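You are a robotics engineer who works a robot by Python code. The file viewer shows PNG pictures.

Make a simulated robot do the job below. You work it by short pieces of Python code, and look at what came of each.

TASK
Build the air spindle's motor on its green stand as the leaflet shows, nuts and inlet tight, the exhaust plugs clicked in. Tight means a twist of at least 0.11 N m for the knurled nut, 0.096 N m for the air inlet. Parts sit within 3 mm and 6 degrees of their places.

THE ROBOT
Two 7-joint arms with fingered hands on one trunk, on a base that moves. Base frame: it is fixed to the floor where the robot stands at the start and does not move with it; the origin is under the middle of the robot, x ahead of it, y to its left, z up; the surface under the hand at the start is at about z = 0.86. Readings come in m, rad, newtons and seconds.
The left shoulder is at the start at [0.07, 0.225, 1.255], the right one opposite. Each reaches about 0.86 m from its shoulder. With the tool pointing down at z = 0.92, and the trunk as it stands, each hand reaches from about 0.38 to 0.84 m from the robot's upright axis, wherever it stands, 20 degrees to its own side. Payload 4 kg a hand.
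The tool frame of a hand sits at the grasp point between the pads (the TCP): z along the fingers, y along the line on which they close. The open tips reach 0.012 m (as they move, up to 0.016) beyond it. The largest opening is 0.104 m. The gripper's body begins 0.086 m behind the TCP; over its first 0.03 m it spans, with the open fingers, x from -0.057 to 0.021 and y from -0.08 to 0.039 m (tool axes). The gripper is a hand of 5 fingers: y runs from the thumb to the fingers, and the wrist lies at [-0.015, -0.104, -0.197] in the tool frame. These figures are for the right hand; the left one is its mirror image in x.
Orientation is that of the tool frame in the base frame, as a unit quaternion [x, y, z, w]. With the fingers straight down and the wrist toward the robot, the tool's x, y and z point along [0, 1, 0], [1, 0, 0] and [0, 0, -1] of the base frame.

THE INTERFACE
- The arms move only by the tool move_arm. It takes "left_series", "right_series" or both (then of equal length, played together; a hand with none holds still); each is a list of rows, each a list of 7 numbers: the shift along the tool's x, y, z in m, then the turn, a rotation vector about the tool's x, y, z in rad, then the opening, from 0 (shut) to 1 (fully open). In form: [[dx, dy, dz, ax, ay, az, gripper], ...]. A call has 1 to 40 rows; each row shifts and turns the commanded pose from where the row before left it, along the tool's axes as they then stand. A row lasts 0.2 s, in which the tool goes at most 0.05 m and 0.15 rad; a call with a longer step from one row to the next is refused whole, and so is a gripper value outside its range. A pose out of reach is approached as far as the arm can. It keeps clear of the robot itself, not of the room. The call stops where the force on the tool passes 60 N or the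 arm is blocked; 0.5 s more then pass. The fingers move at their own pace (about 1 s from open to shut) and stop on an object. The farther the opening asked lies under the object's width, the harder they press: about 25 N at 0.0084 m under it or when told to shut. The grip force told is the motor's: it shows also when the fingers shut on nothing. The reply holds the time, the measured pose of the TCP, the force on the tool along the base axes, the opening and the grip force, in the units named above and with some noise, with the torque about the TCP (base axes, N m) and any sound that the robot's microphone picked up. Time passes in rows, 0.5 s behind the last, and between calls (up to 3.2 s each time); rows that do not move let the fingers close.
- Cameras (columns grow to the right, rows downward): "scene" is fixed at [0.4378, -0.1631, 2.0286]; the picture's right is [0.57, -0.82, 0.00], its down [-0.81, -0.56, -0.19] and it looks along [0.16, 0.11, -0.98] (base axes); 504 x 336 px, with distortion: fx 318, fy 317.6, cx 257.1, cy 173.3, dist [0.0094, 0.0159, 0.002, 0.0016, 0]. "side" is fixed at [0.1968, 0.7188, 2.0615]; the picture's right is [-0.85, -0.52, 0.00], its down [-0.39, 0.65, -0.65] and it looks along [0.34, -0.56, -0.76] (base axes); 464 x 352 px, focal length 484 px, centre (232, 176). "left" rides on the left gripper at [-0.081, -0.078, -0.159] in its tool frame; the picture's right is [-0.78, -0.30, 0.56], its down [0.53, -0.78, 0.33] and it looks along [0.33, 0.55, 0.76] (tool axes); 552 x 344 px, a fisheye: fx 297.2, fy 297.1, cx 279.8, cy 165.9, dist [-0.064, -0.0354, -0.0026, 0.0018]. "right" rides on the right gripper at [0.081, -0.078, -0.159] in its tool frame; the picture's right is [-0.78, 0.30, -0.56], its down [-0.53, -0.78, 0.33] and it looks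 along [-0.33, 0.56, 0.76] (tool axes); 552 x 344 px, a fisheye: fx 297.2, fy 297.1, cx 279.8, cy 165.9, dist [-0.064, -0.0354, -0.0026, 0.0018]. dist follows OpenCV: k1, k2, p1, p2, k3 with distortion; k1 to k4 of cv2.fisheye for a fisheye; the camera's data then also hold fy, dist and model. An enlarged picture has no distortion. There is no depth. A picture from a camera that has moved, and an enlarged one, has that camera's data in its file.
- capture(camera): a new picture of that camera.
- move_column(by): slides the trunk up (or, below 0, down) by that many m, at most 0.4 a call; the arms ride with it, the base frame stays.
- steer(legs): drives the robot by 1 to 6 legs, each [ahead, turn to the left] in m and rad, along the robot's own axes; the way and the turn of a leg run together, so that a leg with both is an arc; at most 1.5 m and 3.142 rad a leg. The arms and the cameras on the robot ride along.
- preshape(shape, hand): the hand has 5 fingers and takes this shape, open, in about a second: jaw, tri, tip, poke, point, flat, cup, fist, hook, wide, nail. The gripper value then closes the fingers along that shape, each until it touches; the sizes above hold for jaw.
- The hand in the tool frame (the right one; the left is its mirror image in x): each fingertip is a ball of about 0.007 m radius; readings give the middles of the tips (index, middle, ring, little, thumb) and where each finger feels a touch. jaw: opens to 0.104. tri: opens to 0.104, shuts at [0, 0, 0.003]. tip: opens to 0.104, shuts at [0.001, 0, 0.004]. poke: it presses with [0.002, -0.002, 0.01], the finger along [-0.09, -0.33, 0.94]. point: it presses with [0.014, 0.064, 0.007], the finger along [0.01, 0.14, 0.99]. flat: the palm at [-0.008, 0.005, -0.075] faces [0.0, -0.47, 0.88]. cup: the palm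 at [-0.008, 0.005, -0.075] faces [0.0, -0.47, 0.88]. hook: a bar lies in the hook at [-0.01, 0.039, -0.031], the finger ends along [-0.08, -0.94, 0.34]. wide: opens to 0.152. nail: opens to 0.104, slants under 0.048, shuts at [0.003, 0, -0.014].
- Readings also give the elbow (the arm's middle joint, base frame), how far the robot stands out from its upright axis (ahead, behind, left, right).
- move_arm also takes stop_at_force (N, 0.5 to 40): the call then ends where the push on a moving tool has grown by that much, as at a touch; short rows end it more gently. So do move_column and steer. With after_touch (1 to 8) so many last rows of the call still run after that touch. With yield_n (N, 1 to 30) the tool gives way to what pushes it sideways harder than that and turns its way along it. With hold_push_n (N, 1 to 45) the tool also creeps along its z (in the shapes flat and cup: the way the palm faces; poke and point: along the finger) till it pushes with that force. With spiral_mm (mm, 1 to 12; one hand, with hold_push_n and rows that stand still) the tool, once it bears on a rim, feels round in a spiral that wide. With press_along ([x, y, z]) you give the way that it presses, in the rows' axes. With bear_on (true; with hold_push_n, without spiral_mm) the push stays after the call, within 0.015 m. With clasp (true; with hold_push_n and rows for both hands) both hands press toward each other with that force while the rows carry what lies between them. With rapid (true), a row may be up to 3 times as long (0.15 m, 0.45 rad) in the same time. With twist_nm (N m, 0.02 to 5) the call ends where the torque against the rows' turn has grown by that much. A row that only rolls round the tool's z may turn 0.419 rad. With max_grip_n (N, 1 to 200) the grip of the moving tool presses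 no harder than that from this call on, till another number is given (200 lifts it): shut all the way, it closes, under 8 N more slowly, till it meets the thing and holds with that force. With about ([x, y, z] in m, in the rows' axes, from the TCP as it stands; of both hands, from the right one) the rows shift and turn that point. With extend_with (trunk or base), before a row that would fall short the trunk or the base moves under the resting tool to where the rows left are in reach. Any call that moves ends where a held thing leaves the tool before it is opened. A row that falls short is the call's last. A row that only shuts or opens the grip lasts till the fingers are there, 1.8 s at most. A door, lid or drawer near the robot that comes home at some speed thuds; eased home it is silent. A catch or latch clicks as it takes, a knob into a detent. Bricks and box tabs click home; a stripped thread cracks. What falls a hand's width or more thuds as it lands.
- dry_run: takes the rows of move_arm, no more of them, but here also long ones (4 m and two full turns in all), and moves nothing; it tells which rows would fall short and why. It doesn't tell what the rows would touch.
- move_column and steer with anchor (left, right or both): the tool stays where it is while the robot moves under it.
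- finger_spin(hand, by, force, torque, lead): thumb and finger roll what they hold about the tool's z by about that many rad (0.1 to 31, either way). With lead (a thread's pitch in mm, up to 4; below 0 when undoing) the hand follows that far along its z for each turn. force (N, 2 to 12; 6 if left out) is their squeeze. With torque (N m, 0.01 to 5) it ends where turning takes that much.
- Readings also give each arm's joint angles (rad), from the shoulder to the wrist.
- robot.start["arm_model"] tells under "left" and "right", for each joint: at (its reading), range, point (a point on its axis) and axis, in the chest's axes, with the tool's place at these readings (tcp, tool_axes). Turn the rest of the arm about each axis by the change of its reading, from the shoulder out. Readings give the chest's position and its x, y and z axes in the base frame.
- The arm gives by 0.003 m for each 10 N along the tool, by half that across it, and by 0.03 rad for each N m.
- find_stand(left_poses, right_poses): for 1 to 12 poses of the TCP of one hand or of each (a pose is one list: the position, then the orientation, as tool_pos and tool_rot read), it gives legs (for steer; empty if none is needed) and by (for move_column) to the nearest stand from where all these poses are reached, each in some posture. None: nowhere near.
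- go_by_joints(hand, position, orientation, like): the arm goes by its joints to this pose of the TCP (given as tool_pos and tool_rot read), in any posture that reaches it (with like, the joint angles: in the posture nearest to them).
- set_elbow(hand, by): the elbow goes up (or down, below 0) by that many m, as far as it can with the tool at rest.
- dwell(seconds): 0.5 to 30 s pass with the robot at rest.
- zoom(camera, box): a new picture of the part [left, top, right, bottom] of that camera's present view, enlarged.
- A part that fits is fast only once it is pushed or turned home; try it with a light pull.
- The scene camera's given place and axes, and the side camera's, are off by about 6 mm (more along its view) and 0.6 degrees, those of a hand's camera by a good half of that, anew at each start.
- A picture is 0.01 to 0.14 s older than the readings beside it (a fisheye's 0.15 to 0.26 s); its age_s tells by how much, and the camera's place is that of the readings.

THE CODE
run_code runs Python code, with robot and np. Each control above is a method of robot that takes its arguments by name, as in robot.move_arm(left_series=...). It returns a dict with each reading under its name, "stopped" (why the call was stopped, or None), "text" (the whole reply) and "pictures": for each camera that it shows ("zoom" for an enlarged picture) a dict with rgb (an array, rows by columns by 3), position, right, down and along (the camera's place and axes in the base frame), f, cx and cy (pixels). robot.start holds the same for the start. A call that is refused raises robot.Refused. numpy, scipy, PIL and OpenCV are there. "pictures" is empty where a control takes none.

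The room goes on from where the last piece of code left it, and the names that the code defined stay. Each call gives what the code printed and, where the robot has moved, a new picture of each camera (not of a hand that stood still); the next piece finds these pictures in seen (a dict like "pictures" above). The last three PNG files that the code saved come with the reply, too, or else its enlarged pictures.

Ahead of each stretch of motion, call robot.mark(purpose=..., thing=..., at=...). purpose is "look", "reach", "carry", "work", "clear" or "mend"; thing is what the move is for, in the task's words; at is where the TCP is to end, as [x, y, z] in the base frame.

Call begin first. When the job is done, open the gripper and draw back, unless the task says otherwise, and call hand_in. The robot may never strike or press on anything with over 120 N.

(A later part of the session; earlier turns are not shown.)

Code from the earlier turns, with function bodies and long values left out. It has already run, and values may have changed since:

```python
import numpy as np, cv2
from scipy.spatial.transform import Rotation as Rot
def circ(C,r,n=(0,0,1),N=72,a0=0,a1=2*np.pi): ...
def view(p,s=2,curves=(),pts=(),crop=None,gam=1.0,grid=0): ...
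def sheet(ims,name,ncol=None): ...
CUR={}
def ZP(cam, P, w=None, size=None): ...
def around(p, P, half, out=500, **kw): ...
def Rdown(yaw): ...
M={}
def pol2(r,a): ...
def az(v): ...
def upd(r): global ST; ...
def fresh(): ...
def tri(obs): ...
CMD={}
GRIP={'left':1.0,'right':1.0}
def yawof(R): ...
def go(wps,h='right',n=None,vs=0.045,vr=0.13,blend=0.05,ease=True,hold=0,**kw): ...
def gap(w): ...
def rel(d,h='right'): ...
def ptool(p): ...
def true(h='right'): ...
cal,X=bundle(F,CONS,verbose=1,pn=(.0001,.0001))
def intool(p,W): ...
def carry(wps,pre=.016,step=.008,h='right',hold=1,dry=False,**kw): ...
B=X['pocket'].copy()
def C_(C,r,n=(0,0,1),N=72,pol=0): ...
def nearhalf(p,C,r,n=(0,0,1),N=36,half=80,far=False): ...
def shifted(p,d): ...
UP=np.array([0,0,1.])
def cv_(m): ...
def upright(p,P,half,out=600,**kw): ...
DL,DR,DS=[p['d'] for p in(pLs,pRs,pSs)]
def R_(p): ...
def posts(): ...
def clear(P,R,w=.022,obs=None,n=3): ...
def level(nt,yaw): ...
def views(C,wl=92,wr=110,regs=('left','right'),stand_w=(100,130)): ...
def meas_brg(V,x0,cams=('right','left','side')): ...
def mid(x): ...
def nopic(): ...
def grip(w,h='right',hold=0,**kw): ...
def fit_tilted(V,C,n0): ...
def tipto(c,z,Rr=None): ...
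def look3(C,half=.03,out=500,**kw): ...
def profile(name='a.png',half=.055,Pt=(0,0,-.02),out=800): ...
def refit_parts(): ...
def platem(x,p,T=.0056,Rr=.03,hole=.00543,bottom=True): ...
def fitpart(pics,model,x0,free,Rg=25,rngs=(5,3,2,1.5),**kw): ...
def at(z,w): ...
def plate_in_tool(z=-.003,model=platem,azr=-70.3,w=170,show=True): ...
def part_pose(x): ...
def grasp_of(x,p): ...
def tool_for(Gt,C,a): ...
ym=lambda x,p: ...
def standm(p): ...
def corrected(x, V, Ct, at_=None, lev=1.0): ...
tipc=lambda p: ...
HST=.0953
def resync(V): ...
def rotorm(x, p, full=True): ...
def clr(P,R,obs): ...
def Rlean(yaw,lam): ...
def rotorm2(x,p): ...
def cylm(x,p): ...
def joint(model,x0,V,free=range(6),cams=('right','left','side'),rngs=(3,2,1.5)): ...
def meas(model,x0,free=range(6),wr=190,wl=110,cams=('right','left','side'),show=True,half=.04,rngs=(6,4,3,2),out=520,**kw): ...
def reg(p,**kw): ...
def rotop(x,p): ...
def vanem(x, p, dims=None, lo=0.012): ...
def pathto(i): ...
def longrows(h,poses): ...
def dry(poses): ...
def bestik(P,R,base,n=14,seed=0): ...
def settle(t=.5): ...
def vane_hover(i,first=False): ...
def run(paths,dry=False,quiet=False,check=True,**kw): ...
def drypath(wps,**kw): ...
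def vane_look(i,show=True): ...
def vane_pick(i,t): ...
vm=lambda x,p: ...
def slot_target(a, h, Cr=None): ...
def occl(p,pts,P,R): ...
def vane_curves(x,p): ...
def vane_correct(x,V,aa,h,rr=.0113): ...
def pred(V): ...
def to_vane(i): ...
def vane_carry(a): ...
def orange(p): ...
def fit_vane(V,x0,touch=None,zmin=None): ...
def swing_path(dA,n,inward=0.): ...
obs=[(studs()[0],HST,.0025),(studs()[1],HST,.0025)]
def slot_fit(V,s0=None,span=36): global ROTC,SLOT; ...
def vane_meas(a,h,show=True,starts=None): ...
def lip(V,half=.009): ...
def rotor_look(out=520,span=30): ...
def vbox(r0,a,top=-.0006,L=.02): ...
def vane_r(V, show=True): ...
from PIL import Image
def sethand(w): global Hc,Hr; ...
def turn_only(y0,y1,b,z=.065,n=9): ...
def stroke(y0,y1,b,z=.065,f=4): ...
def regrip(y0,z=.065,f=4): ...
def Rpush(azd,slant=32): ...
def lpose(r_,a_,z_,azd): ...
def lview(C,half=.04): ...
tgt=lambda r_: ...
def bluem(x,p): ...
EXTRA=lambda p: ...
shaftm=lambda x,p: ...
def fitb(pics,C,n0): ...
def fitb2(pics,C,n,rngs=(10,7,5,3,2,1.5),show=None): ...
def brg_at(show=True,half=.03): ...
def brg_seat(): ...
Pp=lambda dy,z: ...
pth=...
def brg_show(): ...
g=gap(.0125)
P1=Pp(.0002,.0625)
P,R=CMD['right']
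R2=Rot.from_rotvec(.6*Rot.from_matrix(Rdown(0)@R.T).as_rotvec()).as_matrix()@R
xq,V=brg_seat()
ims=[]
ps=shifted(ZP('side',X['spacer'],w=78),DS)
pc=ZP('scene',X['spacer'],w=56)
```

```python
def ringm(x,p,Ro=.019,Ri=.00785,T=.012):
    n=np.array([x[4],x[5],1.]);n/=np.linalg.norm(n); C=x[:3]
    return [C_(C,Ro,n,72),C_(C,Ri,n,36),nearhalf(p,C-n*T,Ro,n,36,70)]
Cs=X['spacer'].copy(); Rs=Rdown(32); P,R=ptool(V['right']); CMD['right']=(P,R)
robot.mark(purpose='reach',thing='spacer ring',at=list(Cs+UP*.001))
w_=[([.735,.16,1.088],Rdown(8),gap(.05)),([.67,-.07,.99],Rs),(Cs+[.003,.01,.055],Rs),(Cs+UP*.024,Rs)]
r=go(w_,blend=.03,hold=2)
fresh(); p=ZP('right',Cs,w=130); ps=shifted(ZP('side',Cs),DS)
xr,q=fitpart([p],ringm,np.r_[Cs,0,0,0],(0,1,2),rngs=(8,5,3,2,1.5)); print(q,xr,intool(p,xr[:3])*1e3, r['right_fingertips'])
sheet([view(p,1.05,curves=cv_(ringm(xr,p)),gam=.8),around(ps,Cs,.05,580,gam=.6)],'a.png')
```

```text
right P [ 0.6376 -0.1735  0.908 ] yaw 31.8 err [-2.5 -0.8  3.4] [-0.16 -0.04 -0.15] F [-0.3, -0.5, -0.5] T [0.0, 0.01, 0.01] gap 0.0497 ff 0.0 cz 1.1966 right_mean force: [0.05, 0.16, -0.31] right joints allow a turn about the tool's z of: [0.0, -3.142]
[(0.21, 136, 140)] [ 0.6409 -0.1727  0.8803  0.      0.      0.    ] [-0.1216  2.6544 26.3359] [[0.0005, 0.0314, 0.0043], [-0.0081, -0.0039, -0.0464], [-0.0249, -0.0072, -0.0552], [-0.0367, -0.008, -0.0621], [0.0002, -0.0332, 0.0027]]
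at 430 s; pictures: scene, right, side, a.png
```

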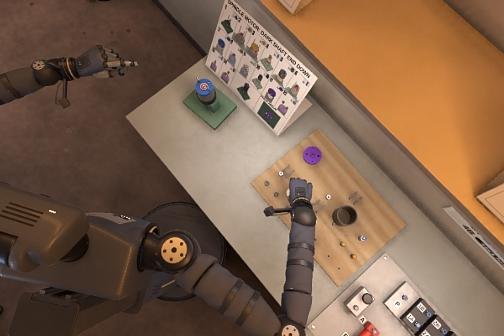

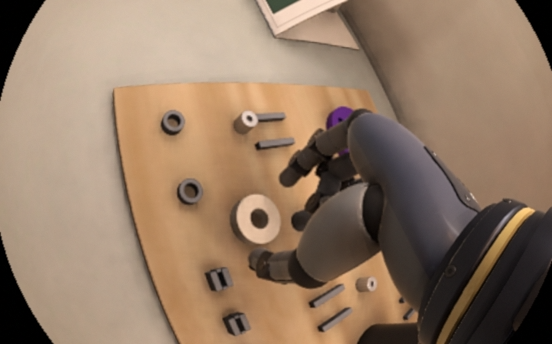

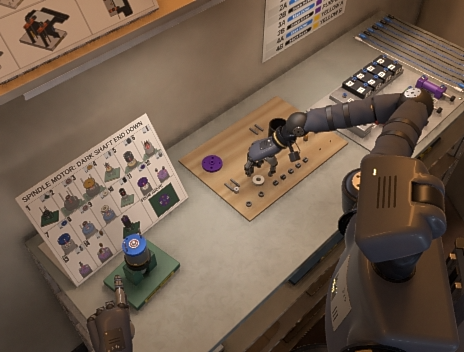

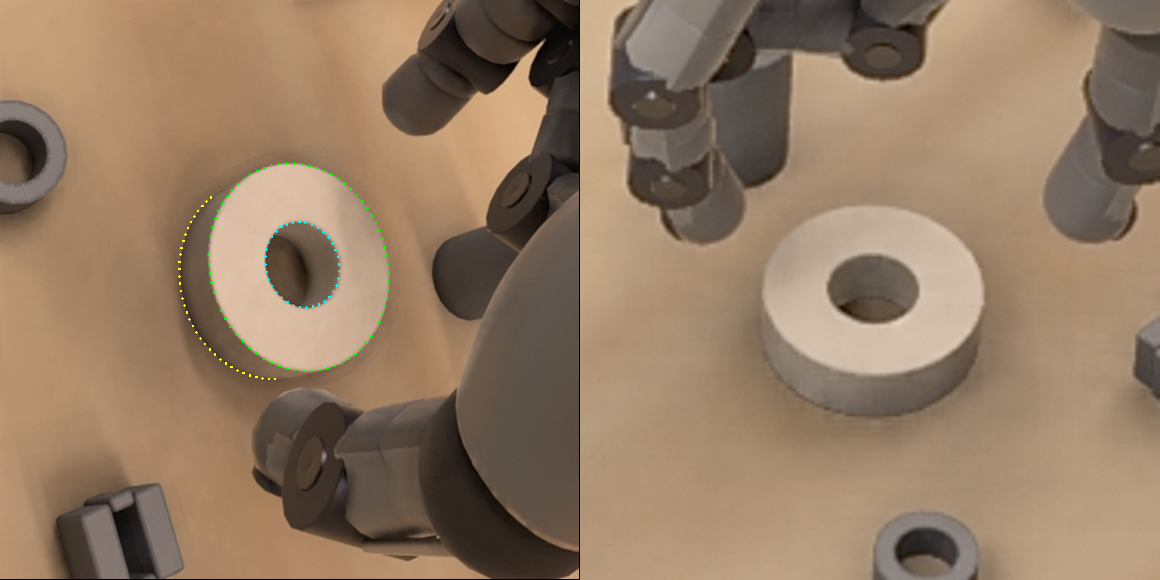

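```python
P,R=CMD['right']; t=intool(p,xr[:3]); d=R@np.array([t[0]-.0004,t[1]+.0005,0])
r=go([(P+d-UP*.012,R),(P+d-UP*(t[2]-.0035),R)],vs=.008,blend=.001,quiet=True)
r=go([(rel(-UP*.0035),None)],vs=.0012,ease=False,stop_at_force=2.5,hold=1)
P,R=CMD['right']
r=run({'right':[(P,R,gap(.042))]*2+[(P,R,0.)]*3},max_grip_n=8)
robot.mark(purpose='carry',thing='spacer ring',at=list(B+UP*.071))
r=run({'right':[(P+UP*z,R,0.) for z in (.002,.006,.012,.018,.018,.018)]})
xt,pt=plate_in_tool(z=.0,model=ringm,azr=0,w=130)
```

```text
right P [ 0.6425 -0.1726  0.8833] yaw 31.8 err [-0.5 -1.2  5. ] [-0.26  0.01 -0.15] F [-0.7, -0.8, 0.2] T [-0.03, -0.02, 0.0] gap 0.0497 ff 0.1 cz 1.1966 right joints allow a turn about the tool's z of: [0.0, -3.142]
right P [ 0.6426 -0.1728  0.8832] yaw 31.8 err [-0.4 -1.4  4.9] [-0.26  0.01 -0.15] F [0.1, 0.0, 0.0] T [-0.01, -0.01, 0.03] gap 0.0325 ff 8.2 cz 1.1966 right_mean force: [-0.12, 0.04, 0.07] right_touch: [[0.0003, 0.0174, 0.0045], -, -, -, [-0.001, -0.0192, 0.0033]] right joints allow a turn about the tool's z of: [0.0, -3.142]
right P [ 0.6411 -0.1717  0.8995] yaw 31.8 err [-1.9 -0.3  3.2] [-0.26  0.01 -0.15] F [-0.3, -0.1, -0.1] T [0.02, 0.01, 0.02] gap 0.0325 ff 8.4 cz 1.1966 right_mean force: [-0.37, 0.33, -0.08] right_touch: [[0.0013, 0.018, 0.0038], -, -, -, [-0.0004, -0.0195, 0.0031]] right joints allow a turn about the tool's z of: [0.0, -3.142]
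[(0.31, 95, 119)] in tool [0.7818 0.2714 2.4898] n [ 0.0244  0.0059 -0.9997] az rel -20.41
at 436 s; pictures: scene, right, side, a.png
```

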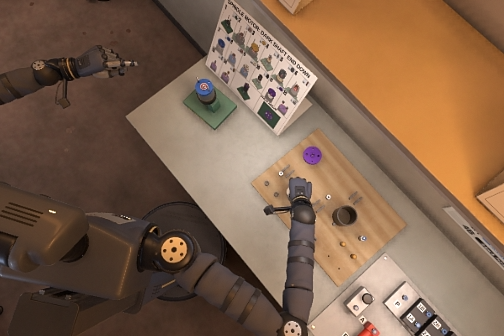

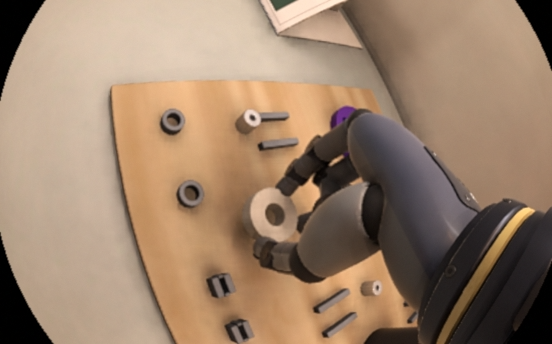

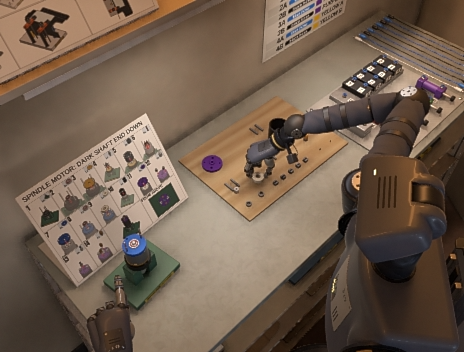

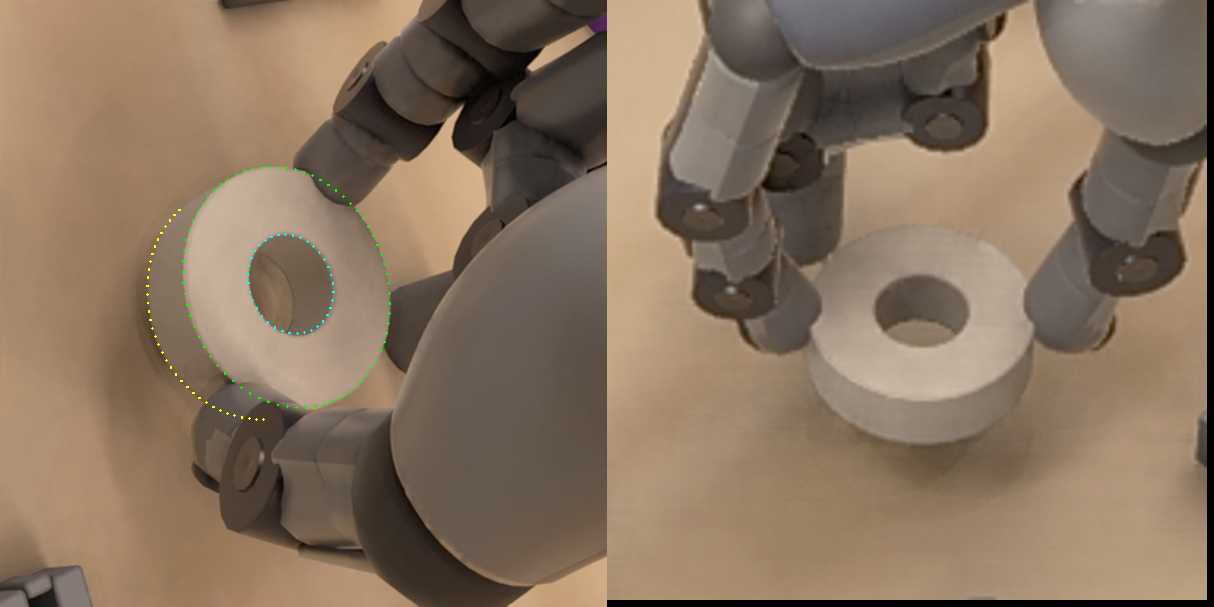

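```python
P,R=ptool(pt); xt[3]=np.radians(yawof(R)); Gs=grasp_of(xt,pt); CMD['right']=(P,R)
Pt,Rt=tool_for(Gs,B+UP*(HST+.012+.004),np.radians(14))
sethand(.038); print([round(float(clr(Pt-UP*z,Rt,obs))*1e3,1) for z in (0,.02,.035,.041)])
w_=[(rel([.003,.01,.05]),None),([.68,-.03,1.03],Rdown(25)),([.74,.19,1.10],Rt),(Pt+UP*.012,Rt),(Pt,Rt)]
r=carry(w_,pre=0,blend=.03,hold=3)
P,R=true('right'); C=P+R@Gs[0]
x,V=meas(ringm,np.r_[C,np.radians(14),0,0],free=(0,1,2,4,5),wr=130,wl=92,half=.035)
```

```text
[22.9, 18.7, 18.2, 13.2]
right P [ 0.6487 -0.1382  0.9666] yaw 30.7 err [0. 0. 0.] [0. 0. 0.] F [-0.9, 0.3, 0.1] T [0.0, -0.05, 0.01] gap 0.0128 ff 0.1 cz 1.1972 right joints allow a turn about the tool's z of: [1.92, -3.316] stopped in row 5 (right hand): the held thing left the tool; the commanded pose is now the measured one
[0.26, 0.52, 0.44, None, 0.33] [-0.8  0.2  1.1  0.1 -0.  -0. ] C-B [ -99.36 -432.52  -17.68] daz 20.24 tilt [-10.15  -1.06]
at 437 s; pictures: scene, right, side, a.png
```

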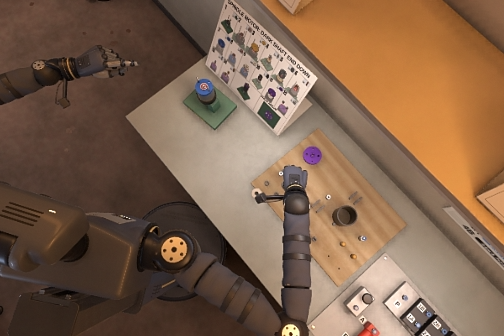

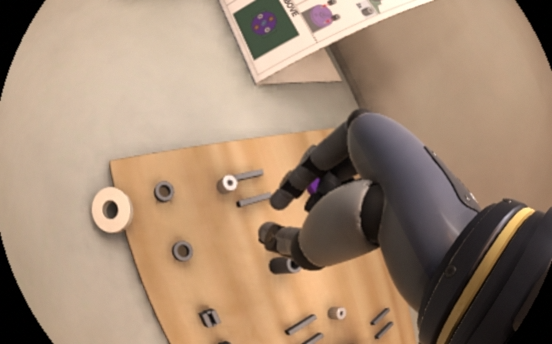

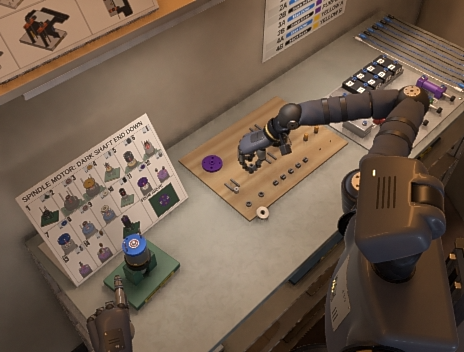

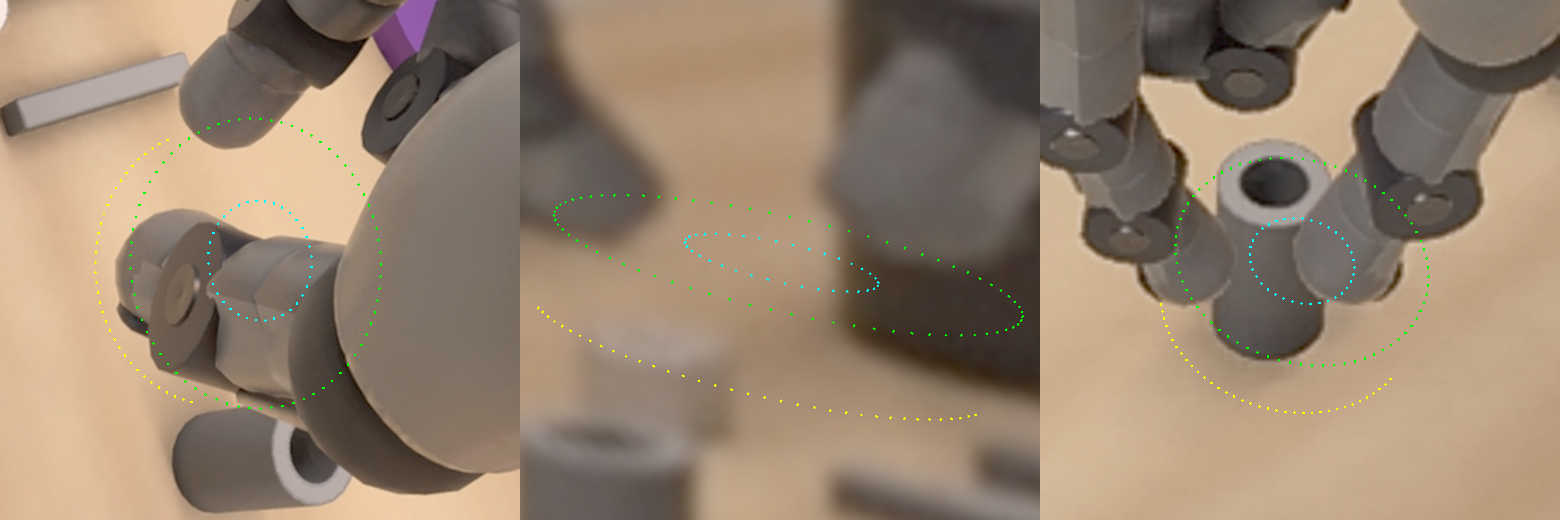

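```python
print(r['text'][-400:]); fresh()
C0,e=tri([(CUR['right'],111,208),(CUR['side'],263,212),(CUR['scene'],257,193)]); print(C0,e)
p=ZP('right',C0,w=92); ps=shifted(ZP('side',C0,w=78),DS); pc=ZP('scene',C0,w=56)
best=None
for tl in (0,10,20,30):
    n_=pol2(np.tan(np.radians(tl)),np.radians(165))
    xr,q=fitpart([p,ps,pc],ringm,np.r_[C0,0,n_[:2]],(0,1,2,4,5),rngs=(10,7,5,3,2,1.5)); sc=sum(a[1] for a in q)
    if best is None or sc>best[0]: best=(sc,xr,q)
sc,xr,q=best; n=part_pose(xr)[1][:,2]; print(q,xr,'tilt',np.degrees(np.arccos(n[2])),np.degrees(az(n)))
sheet([around(k,xr[:3],.04,520,curves=cv_(ringm(xr,k)),gam=.9) for k in (p,ps,pc)],'a.png')
```

```text
bout the tool's z of: [1.92, -3.316]
trunk travel left (down, up): [-0.691, 0.249]
robot x, y, heading: [0.133, 0.1612, 0.411]
stands out: [0.612, 0.27, 0.564, 0.59]
chest position: [0.1317, 0.1575, 1.1972]
chest axes: [[0.9154, 0.4026, 0.0014], [-0.4026, 0.9154, 0.001], [-0.0008, -0.0015, 1.0]]
stopped in row 5 (right hand): the held thing left the tool; the commanded pose is now the measured one
[ 0.5674 -0.0681  0.8805] [2.0389 2.0454 1.4978]
[(0.57, 22, 38), (0.24, 116, 135), (0.41, 81, 103)] [ 0.5653 -0.0686  0.878   0.     -0.3869  0.1094] tilt 21.903796231872906 164.21329325551156
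at 437 s; pictures: a.png
```

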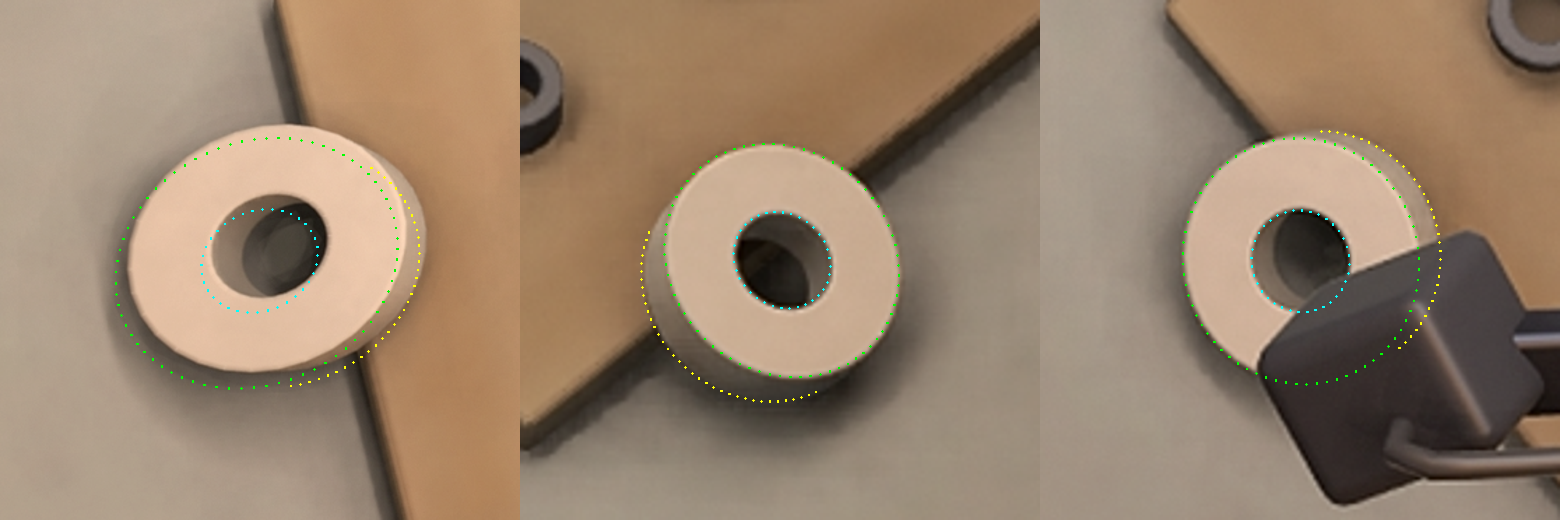

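```python
xr0=xr.copy(); Cr,Rr_=part_pose(xr0); nr=Rr_[:,2]; ax=np.cross(UP,nr); ax/=np.linalg.norm(ax); ang=np.arccos(nr[2])
P,R=true('right'); CMD['right']=(P,R)
for yw in (74.2,-105.8):
    Rk=Rot.from_rotvec(ax*ang).as_matrix()@Rdown(yw); Pk=Cr-Rk@np.array([0,.0003,-.0008])
    print(yw,drypath([(Pk-Rk[:,2]*.06,Rk),(Pk-Rk[:,2]*.025,Rk),(Pk,Rk)]))
nopic()
```

```text
74.2 (10, 'every row is in reach')
-105.8 (22, 'right hand would fall short: row 7, 8, 9, 10, 11, 12, 13, 14, 15, 16, 17, 18, 19, 20 (row 7: joint 4 at its end (1 is at the shoulder); short by 0.004 m and 0.052 rad; another posture of the arm reaches the last pose; with extend_with the robot looks for a pla')
at 437 s; pictures: scene, side, a.png
```

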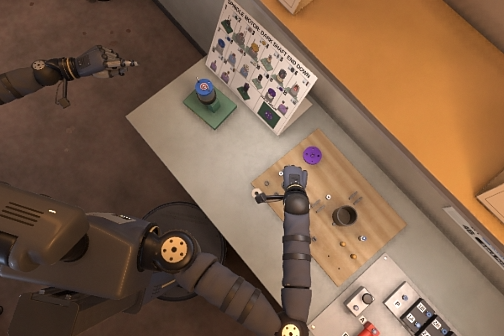

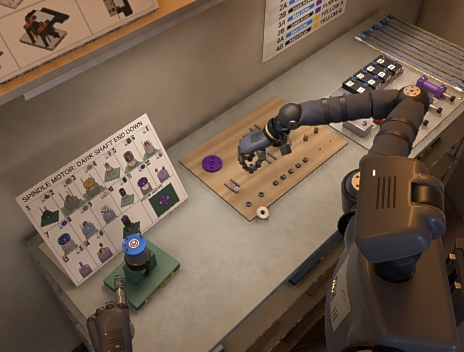

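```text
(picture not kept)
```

```python
Rk=Rot.from_rotvec(ax*ang).as_matrix()@Rdown(74.2); Pk=Cr-Rk@np.array([0,.0003,-.0008])
robot.mark(purpose='mend',thing='spacer ring (pick it up again)',at=list(Pk))
upd(robot.preshape(shape='tri',hand='right')); GRIP['right']=1.0
r=go([(Pk-Rk[:,2]*.06,Rk,gap(.052)),(Pk-Rk[:,2]*.026,Rk)],blend=.015,hold=2)
fresh(); p=ZP('right',Cr,w=130); ps=shifted(ZP('side',Cr),DS)
xr,q=fitpart([p],ringm,xr0,(0,1,2,4,5),rngs=(8,5,3,2,1.5)); P,R=ptool(p); print(q,xr,intool(p,xr[:3])*1e3,R.T@part_pose(xr)[1][:,2], r['right_fingertips'])
sheet([view(p,1.05,curves=cv_(ringm(xr,p)),gam=.8),around(ps,Cr,.05,580,gam=.6)],'a.png')
```

```text
Traceback (most recent call last):
  File "code193", line 4, in <module>
    r=go([(Pk-Rk[:,2]*.06,Rk,gap(.052)),(Pk-Rk[:,2]*.026,Rk)],blend=.015,hold=2)
  File "code85", line 7, in run
    if 'every row is in reach' not in t: raise RuntimeError('DRY: '+t[:300])
                                         ^^^^^^^^^^^^^^^^^^^^^^^^^^^^^^^^^^^
RuntimeError: DRY: right hand would fall short: row 8 (row 8: joint 4 at its end (1 is at the shoulder); short by 0.007 m and 0.035 rad; another posture of the arm reaches the last pose; with extend_with the robot looks for a place from which the rows are in reach)
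right fingertips at the last pose, as now bent (base
at 438 s; pictures: scene, right, side
```

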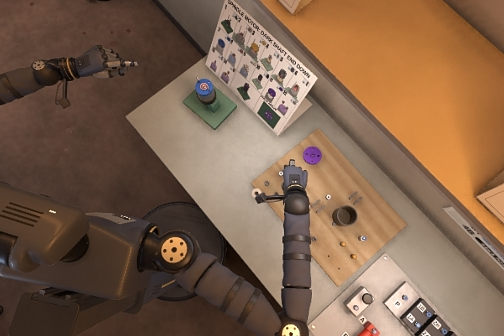

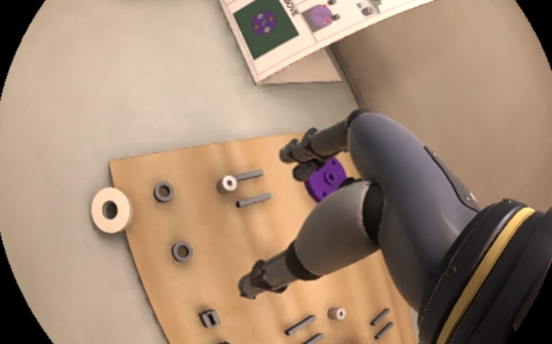

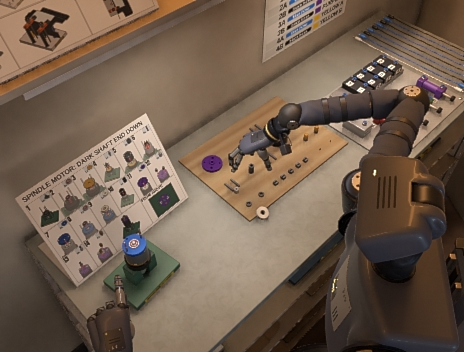

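```python
w_=[(Pk+[.015,-.005,.042],Rk,gap(.052)),(Pk-Rk[:,2]*.026,Rk)]
print(drypath(w_+[(Pk,Rk)]))
r=go(w_,blend=.008,hold=3)
fresh(); p=ZP('right',Cr,w=130); ps=shifted(ZP('side',Cr),DS)
xr,q=fitpart([p],ringm,xr0,(0,1,2,4,5),rngs=(8,5,3,2,1.5)); P,R=ptool(p); print(q,xr,intool(p,xr[:3])*1e3,R.T@part_pose(xr)[1][:,2], r['right_fingertips'])
sheet([view(p,1.05,curves=cv_(ringm(xr,p)),gam=.8),around(ps,Cr,.05,580,gam=.6)],'a.png')
```

```text
(10, 'every row is in reach')
right P [ 0.5535 -0.0667  0.9031] yaw 73.9 err [-2.7 -0.4  1.7] [ 0.22  0.23 -0.32] F [1.2, 0.0, 0.2] T [0.0, -0.03, 0.0] gap 0.0513 ff 0.0 cz 1.1983 right_mean force: [0.1, -0.17, -0.05] right joints allow a turn about the tool's z of: [0.175, -3.316]
[(0.26, 118, 141)] [ 0.5666 -0.0689  0.8763  0.     -0.3936  0.097 ] [-2.0493  2.8234 26.303 ] [ 0.0055 -0.016  -0.9999] [[0.0082, 0.033, 0.0035], [-0.0083, 0.0329, 0.0045], [-0.0251, -0.0072, -0.0553], [-0.0363, -0.0074, -0.062], [0.0001, -0.0334, 0.0032]]
at 443 s; pictures: scene, right, side, a.png
```

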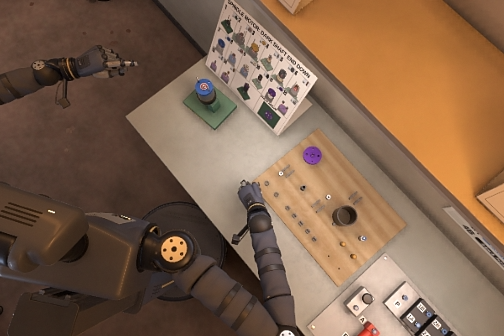

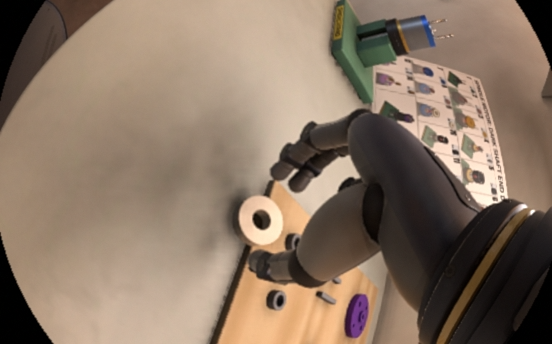

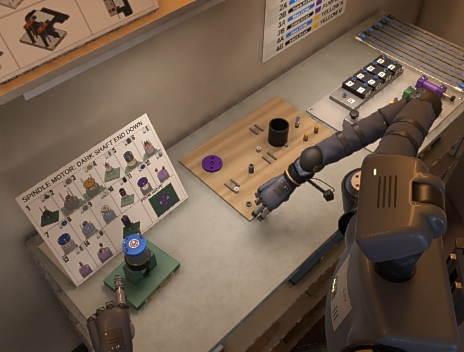

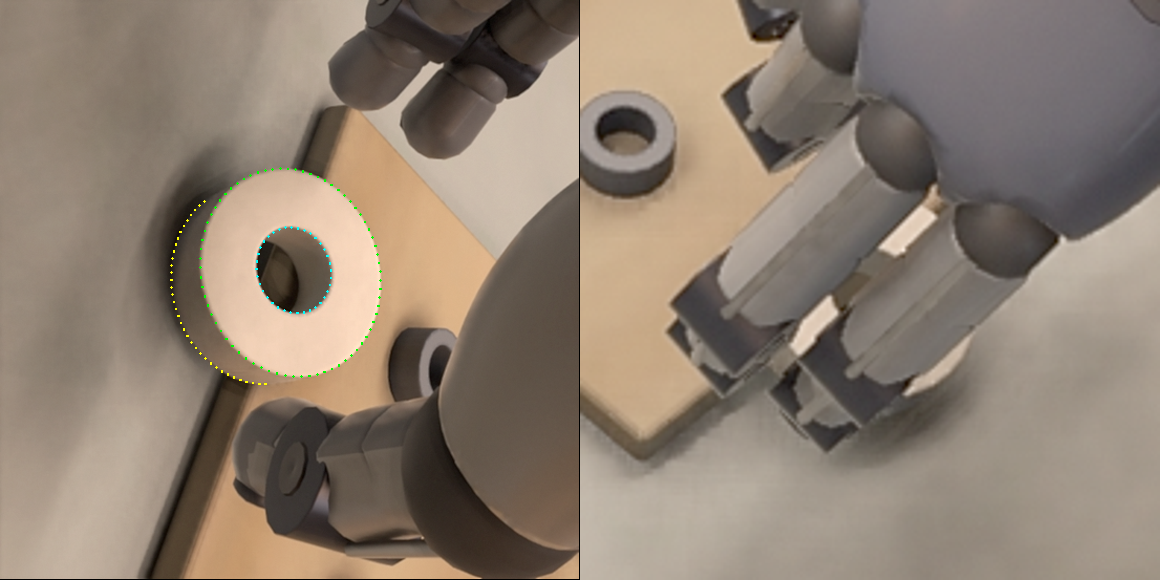

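```python
P,R=CMD['right']; t=intool(p,xr[:3]); d=R@np.array([t[0]+.0002,t[1]-.0003,0]); z_=R[:,2]
r=go([(P+d+z_*.010,R),(P+d+z_*(t[2]-.004),R)],vs=.008,blend=.001,quiet=True)
r=go([(rel(z_*.0058),None)],vs=.0012,ease=False,stop_at_force=2.5,hold=2)
fresh(); p=ZP('right',Cr,w=130)
xr,q=fitpart([p],ringm,xr,(0,1,2),rngs=(5,3,2,1.5)); print(q,intool(p,xr[:3])*1e3, r['right_fingertips'])
sheet([view(p,1.05,curves=cv_(ringm(xr,p)),gam=.8)],'a.png')
```

```text
right P [ 0.5655 -0.0668  0.8795] yaw 74.0 err [-3.1  0.4  3.5] [ 0.2   0.23 -0.2 ] F [-1.5, 0.6, 1.2] T [0.03, 0.02, 0.02] gap 0.0522 ff 0.0 cz 1.1983 right_mean force: [-0.8, -0.3, 0.94] right_touch: [-, [-0.0037, 0.0309, 0.0121], -, -, -] right joints allow a turn about the tool's z of: [0.524, -3.665]
[(0.28, 113, 132)] [ 0.0704 -0.8205 -0.0863] [[0.0082, 0.033, 0.0035], [-0.0083, 0.0329, 0.0045], [-0.0251, -0.0072, -0.0553], [-0.0363, -0.0074, -0.062], [0.0001, -0.0334, 0.0032]]
at 446 s; pictures: scene, right, side, a.png
```

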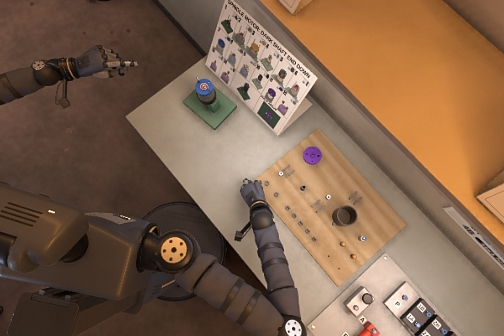

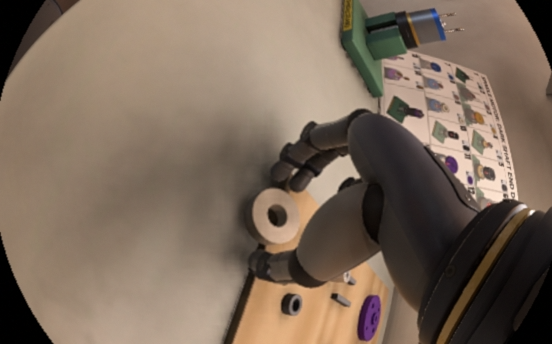

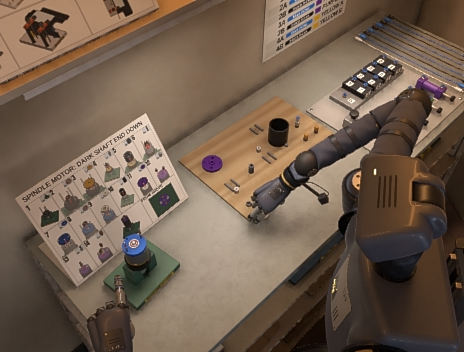

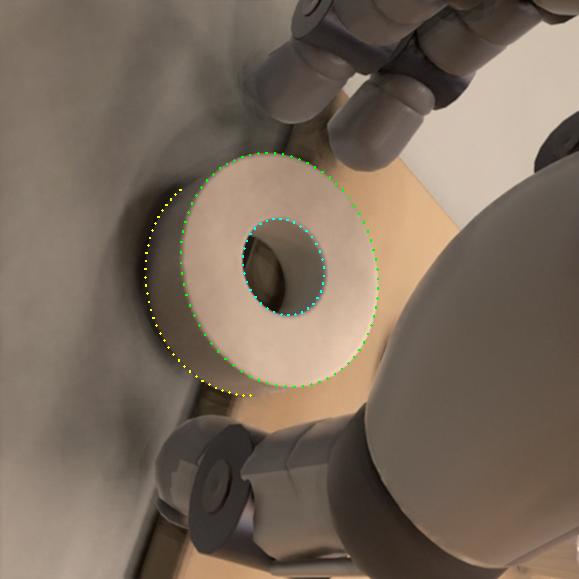

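```python
P,R=CMD['right']; P=P+R@np.array([0,-.0006,0])
r=run({'right':[(P,R,gap(.043))]*2+[(P,R,0.)]*3},max_grip_n=7)
robot.mark(purpose='carry',thing='spacer ring',at=list(B+UP*.071))
r=run({'right':[(P+(UP+[.2,0,0])*z,R,0.) for z in (.002,.006,.012,.018,.018,.018)]},max_grip_n=11)
fresh(); P,R=ptool(CUR['right']); C=P.copy(); pt=ZP('right',C,w=130); n=-R[:,2]
xt,q=fitpart([pt],ringm,np.r_[C,0,n[:2]/n[2]],(0,1,2,4,5),rngs=(8,5,3,2,1.5)); print(q,intool(pt,xt[:3])*1e3,R.T@part_pose(xt)[1][:,2])
sheet([view(pt,1.05,curves=cv_(ringm(xt,pt)),gam=.8),around(ZP('side',C),C,.05,580,gam=.6)],'a.png')
```

```text
right P [ 0.565  -0.0672  0.8794] yaw 74.0 err [-3.5  0.6  3.4] [ 0.2   0.23 -0.2 ] F [-0.2, 1.0, 2.5] T [0.01, 0.02, 0.04] gap 0.0289 ff 7.4 cz 1.1983 right_mean force: [-0.47, 1.42, 2.66] right_touch: [[0.0057, 0.0177, 0.0042], [-0.0066, 0.0187, 0.0068], -, -, [-0.0007, -0.0173, 0.0031]] right joints allow a turn about the tool's z of: [0.524, -3.665]
right P [ 0.5694 -0.0692  0.895 ] yaw 74.0 err [-2.7 -1.4  1. ] [ 0.1   0.36 -0.23] F [-0.7, 0.2, 0.1] T [-0.01, -0.01, -0.03] gap 0.0278 ff 10.8 cz 1.1931 right_mean force: [-0.23, -0.17, -0.01] right_touch: [[0.0063, 0.017, 0.0038], [-0.008, 0.0174, 0.0034], -, -, [-0.0007, -0.0174, 0.0028]] right joints allow a turn about the tool's z of: [0.349, -3.491]
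[(0.36, 88, 105)] [-1.2372  0.515  -0.9967] [-0.0168  0.0103 -0.9998]
at 450 s; pictures: scene, right, side, a.png
```

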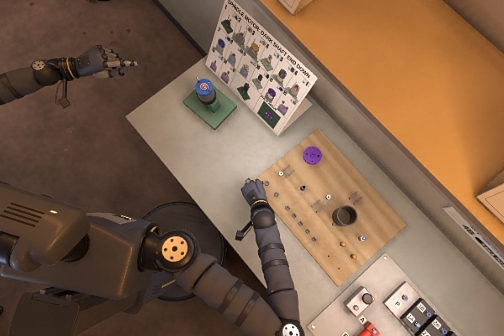

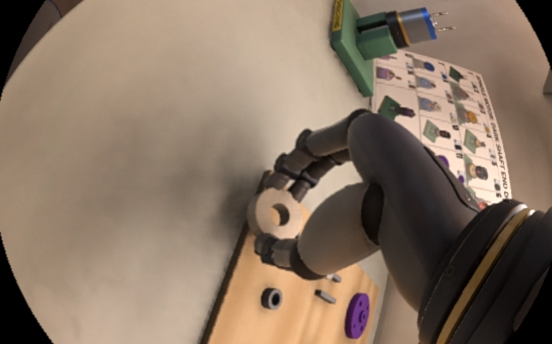

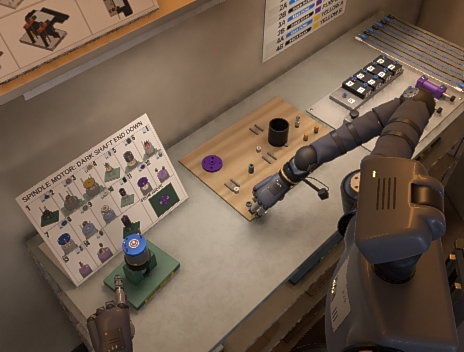

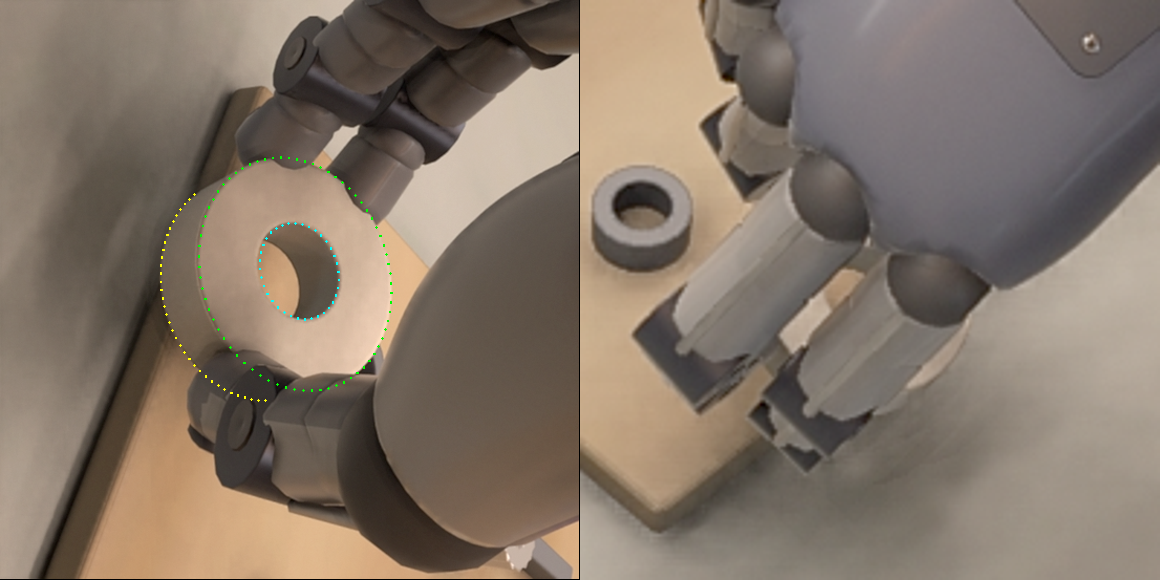

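```python
P,R=ptool(pt); xt[3]=np.radians(yawof(R)); Gs=grasp_of(xt,pt); CMD['right']=(P,R)
Pt,Rt=tool_for(Gs,B+UP*(HST+.012+.003),np.radians(12))
w_=[(rel([.04,.01,.035]),None),([.68,.03,1.0],Rdown(45)),([.735,.19,1.095],Rt),(Pt+UP*.012,Rt),(Pt,Rt)]
r=carry(w_,pre=0,blend=.025,hold=3)
if not r['stopped']:
    P,R=true('right'); C=P+R@Gs[0]
    x,V=meas(ringm,np.r_[C,np.radians(12),0,0],free=(0,1,2,4,5),wr=130,wl=92,half=.035)
```

```text
right P [0.7476 0.2869 1.0766] yaw 12.2 err [-0.6  2.6  2.4] [ 0.11 -0.28  0.15] F [0.2, 0.0, 0.1] T [0.0, 0.03, -0.03] gap 0.0277 ff 10.6 cz 1.1973 right_mean force: [-0.22, -0.04, -0.39] right_touch: [[0.0057, 0.0163, 0.0034], [-0.0076, 0.018, 0.0041], -, -, [-0.0014, -0.0173, 0.0024]] right joints allow a turn about the tool's z of: [1.92, -2.618]
[0.39, 0.17, 0.33, 0.44, 0.36] [-0.4  0.2  1.8 -0.1  0.1  0.1] C-B [  0.28   0.14 110.63] daz 18.24 tilt [0.06 1.35]
at 453 s; pictures: scene, right, side, a.png
```

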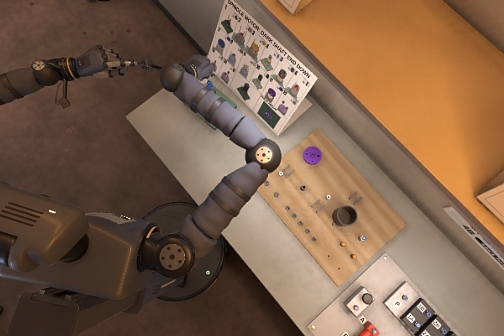

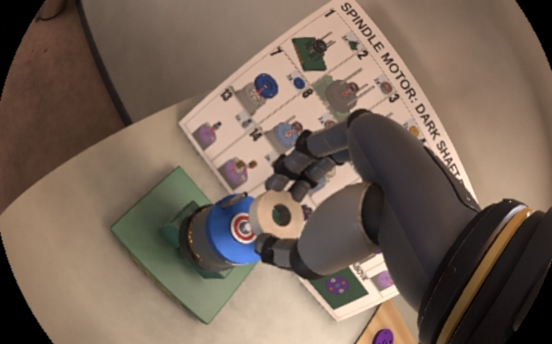

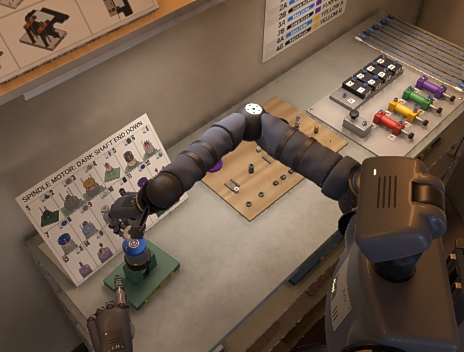

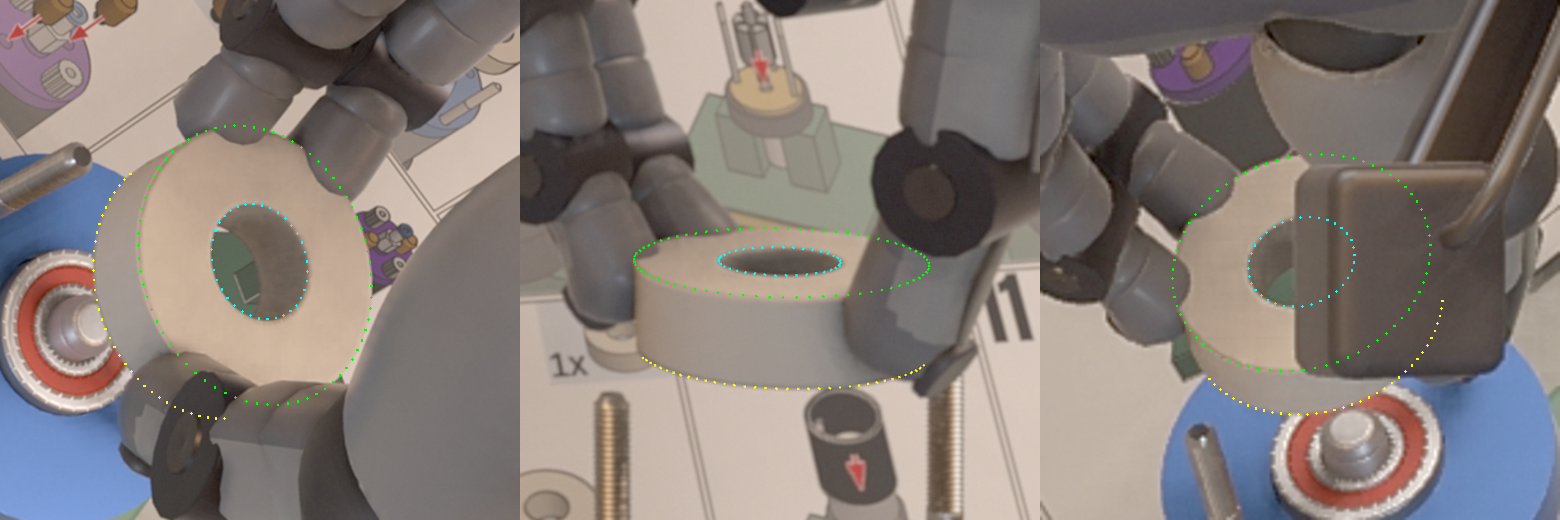

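```python
resync(V); Pc,Rc=corrected(x,V,B+np.array([.0002,0,.0728]),lev=.7)
r=go([(Pc+UP*.03,Rc),(Pc,Rc)],vs=.005,blend=.002,stop_at_force=3,hold=2)
x,V=meas(ringm,np.r_[B+UP*.0728,np.radians(12),0,0],free=(0,1,2,4,5),wr=130,wl=92,half=.035)
```

```text
right P [0.7471 0.2861 1.0379] yaw 12.2 err [-0.4  0.4  0.3] [0.23 0.23 0.05] F [-0.6, -0.8, -0.3] T [0.02, -0.01, 0.01] gap 0.0277 ff 11.4 cz 1.1973 right_mean force: [-0.24, 0.0, 0.49] right_touch: [[0.0062, 0.0158, 0.0036], [-0.0083, 0.0173, 0.0042], -, -, [-0.0025, -0.0168, 0.0035]] right joints allow a turn about the tool's z of: [2.094, -2.618]
[0.31, 0.22, 0.28, 0.42, 0.32] [-0.3  0.2  1.1  2.9 -1.9 -2.2] C-B [-0.81  0.02 72.65] daz 18.24 tilt [ 0.3  -0.15]
at 456 s; pictures: scene, right, side, a.png
```

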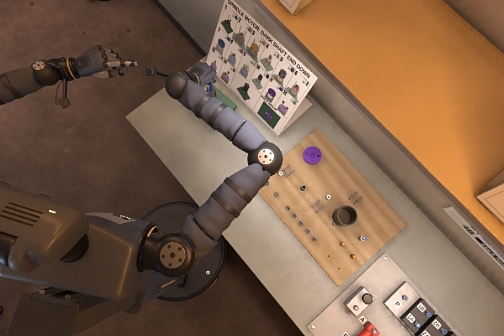

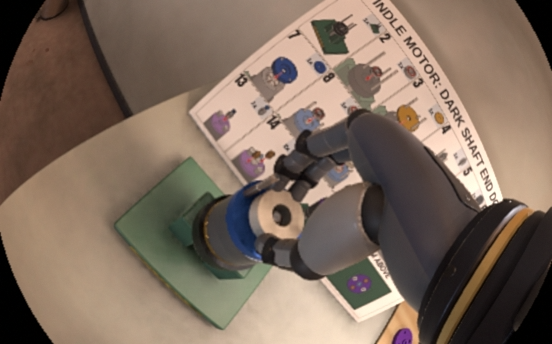

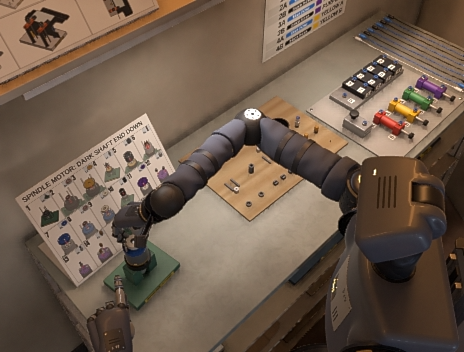

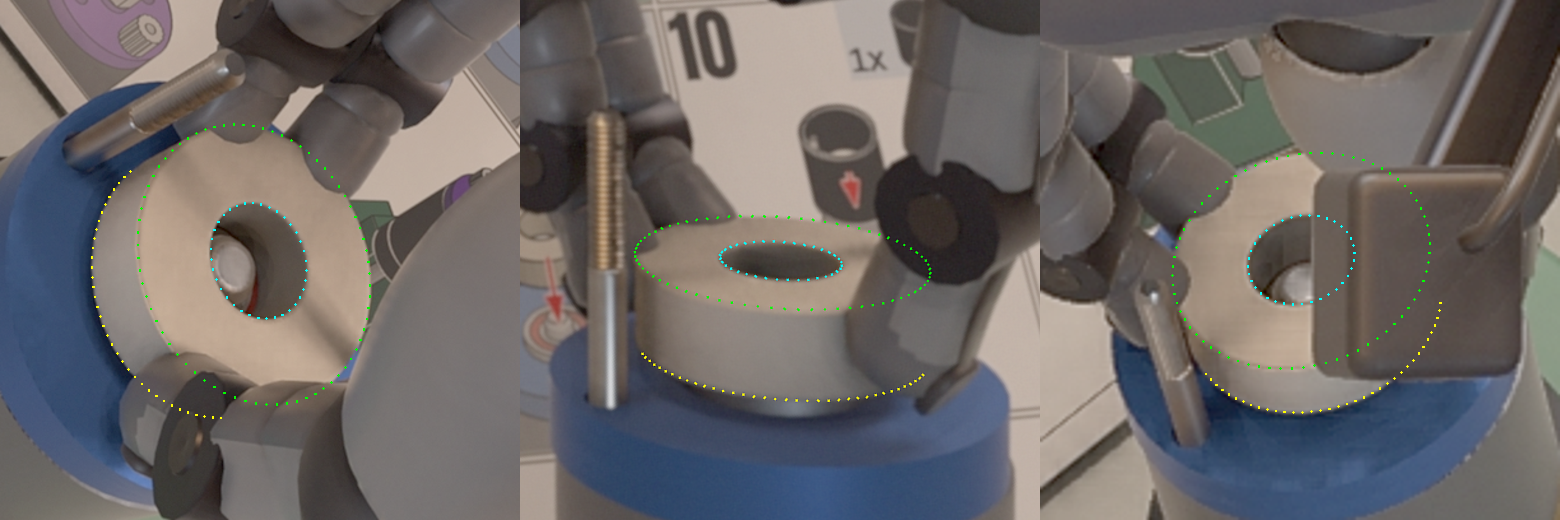

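```python
resync(V); P,R=CMD['right']; P1=P+np.array([.0008,0,0])
r=run({'right':[(P1-UP*z,R,0.) for z in (.0004,.001,.0016,.0022,.0028,.0028)]},stop_at_force=2.5)
P,R=CMD['right']; g=gap(.050)
robot.mark(purpose='clear',thing='spacer ring',at=list(B+UP*.12))
r=run({'right':[(P,R,g)]*3+[(P+UP*z,R,g) for z in (.006,.02,.038,.052,.052,.052)]})
x,V=meas(ringm,np.r_[B+UP*.0705,np.radians(12),0,0],free=(0,1,2,4,5),wr=130,wl=92,half=.035)
```

```text
right P [0.747  0.2852 1.0353] yaw 12.2 err [-0.5 -0.7  1.2] [0.18 0.12 0.04] F [0.9, -0.5, 2.0] T [0.05, 0.01, 0.04] gap 0.0277 ff 11.5 cz 1.1974 right_touch: [[0.0058, 0.0165, 0.0041], [-0.0077, 0.0175, 0.0042], -, -, [-0.0004, -0.0173, 0.0033]] right joints allow a turn about the tool's z of: [2.094, -2.618]
right P [0.7466 0.2845 1.0866] yaw 12.2 err [-0.9 -1.4  0.5] [0.18 0.12 0.04] F [-0.3, -0.1, 0.8] T [-0.04, 0.02, -0.03] gap 0.0508 ff 0.0 cz 1.1954 right_mean force: [-0.26, -0.34, 0.41] right joints allow a turn about the tool's z of: [1.92, -2.618]
[0.24, 0.3, 0.2, 0.45, 0.33] [-0.1  0.1  1.   0.2 -0.2 -0.5] C-B [ 0.36 -1.45 70.26] daz 18.24 tilt [-0.37 -0.43]
at 460 s; pictures: scene, right, side, a.png
```

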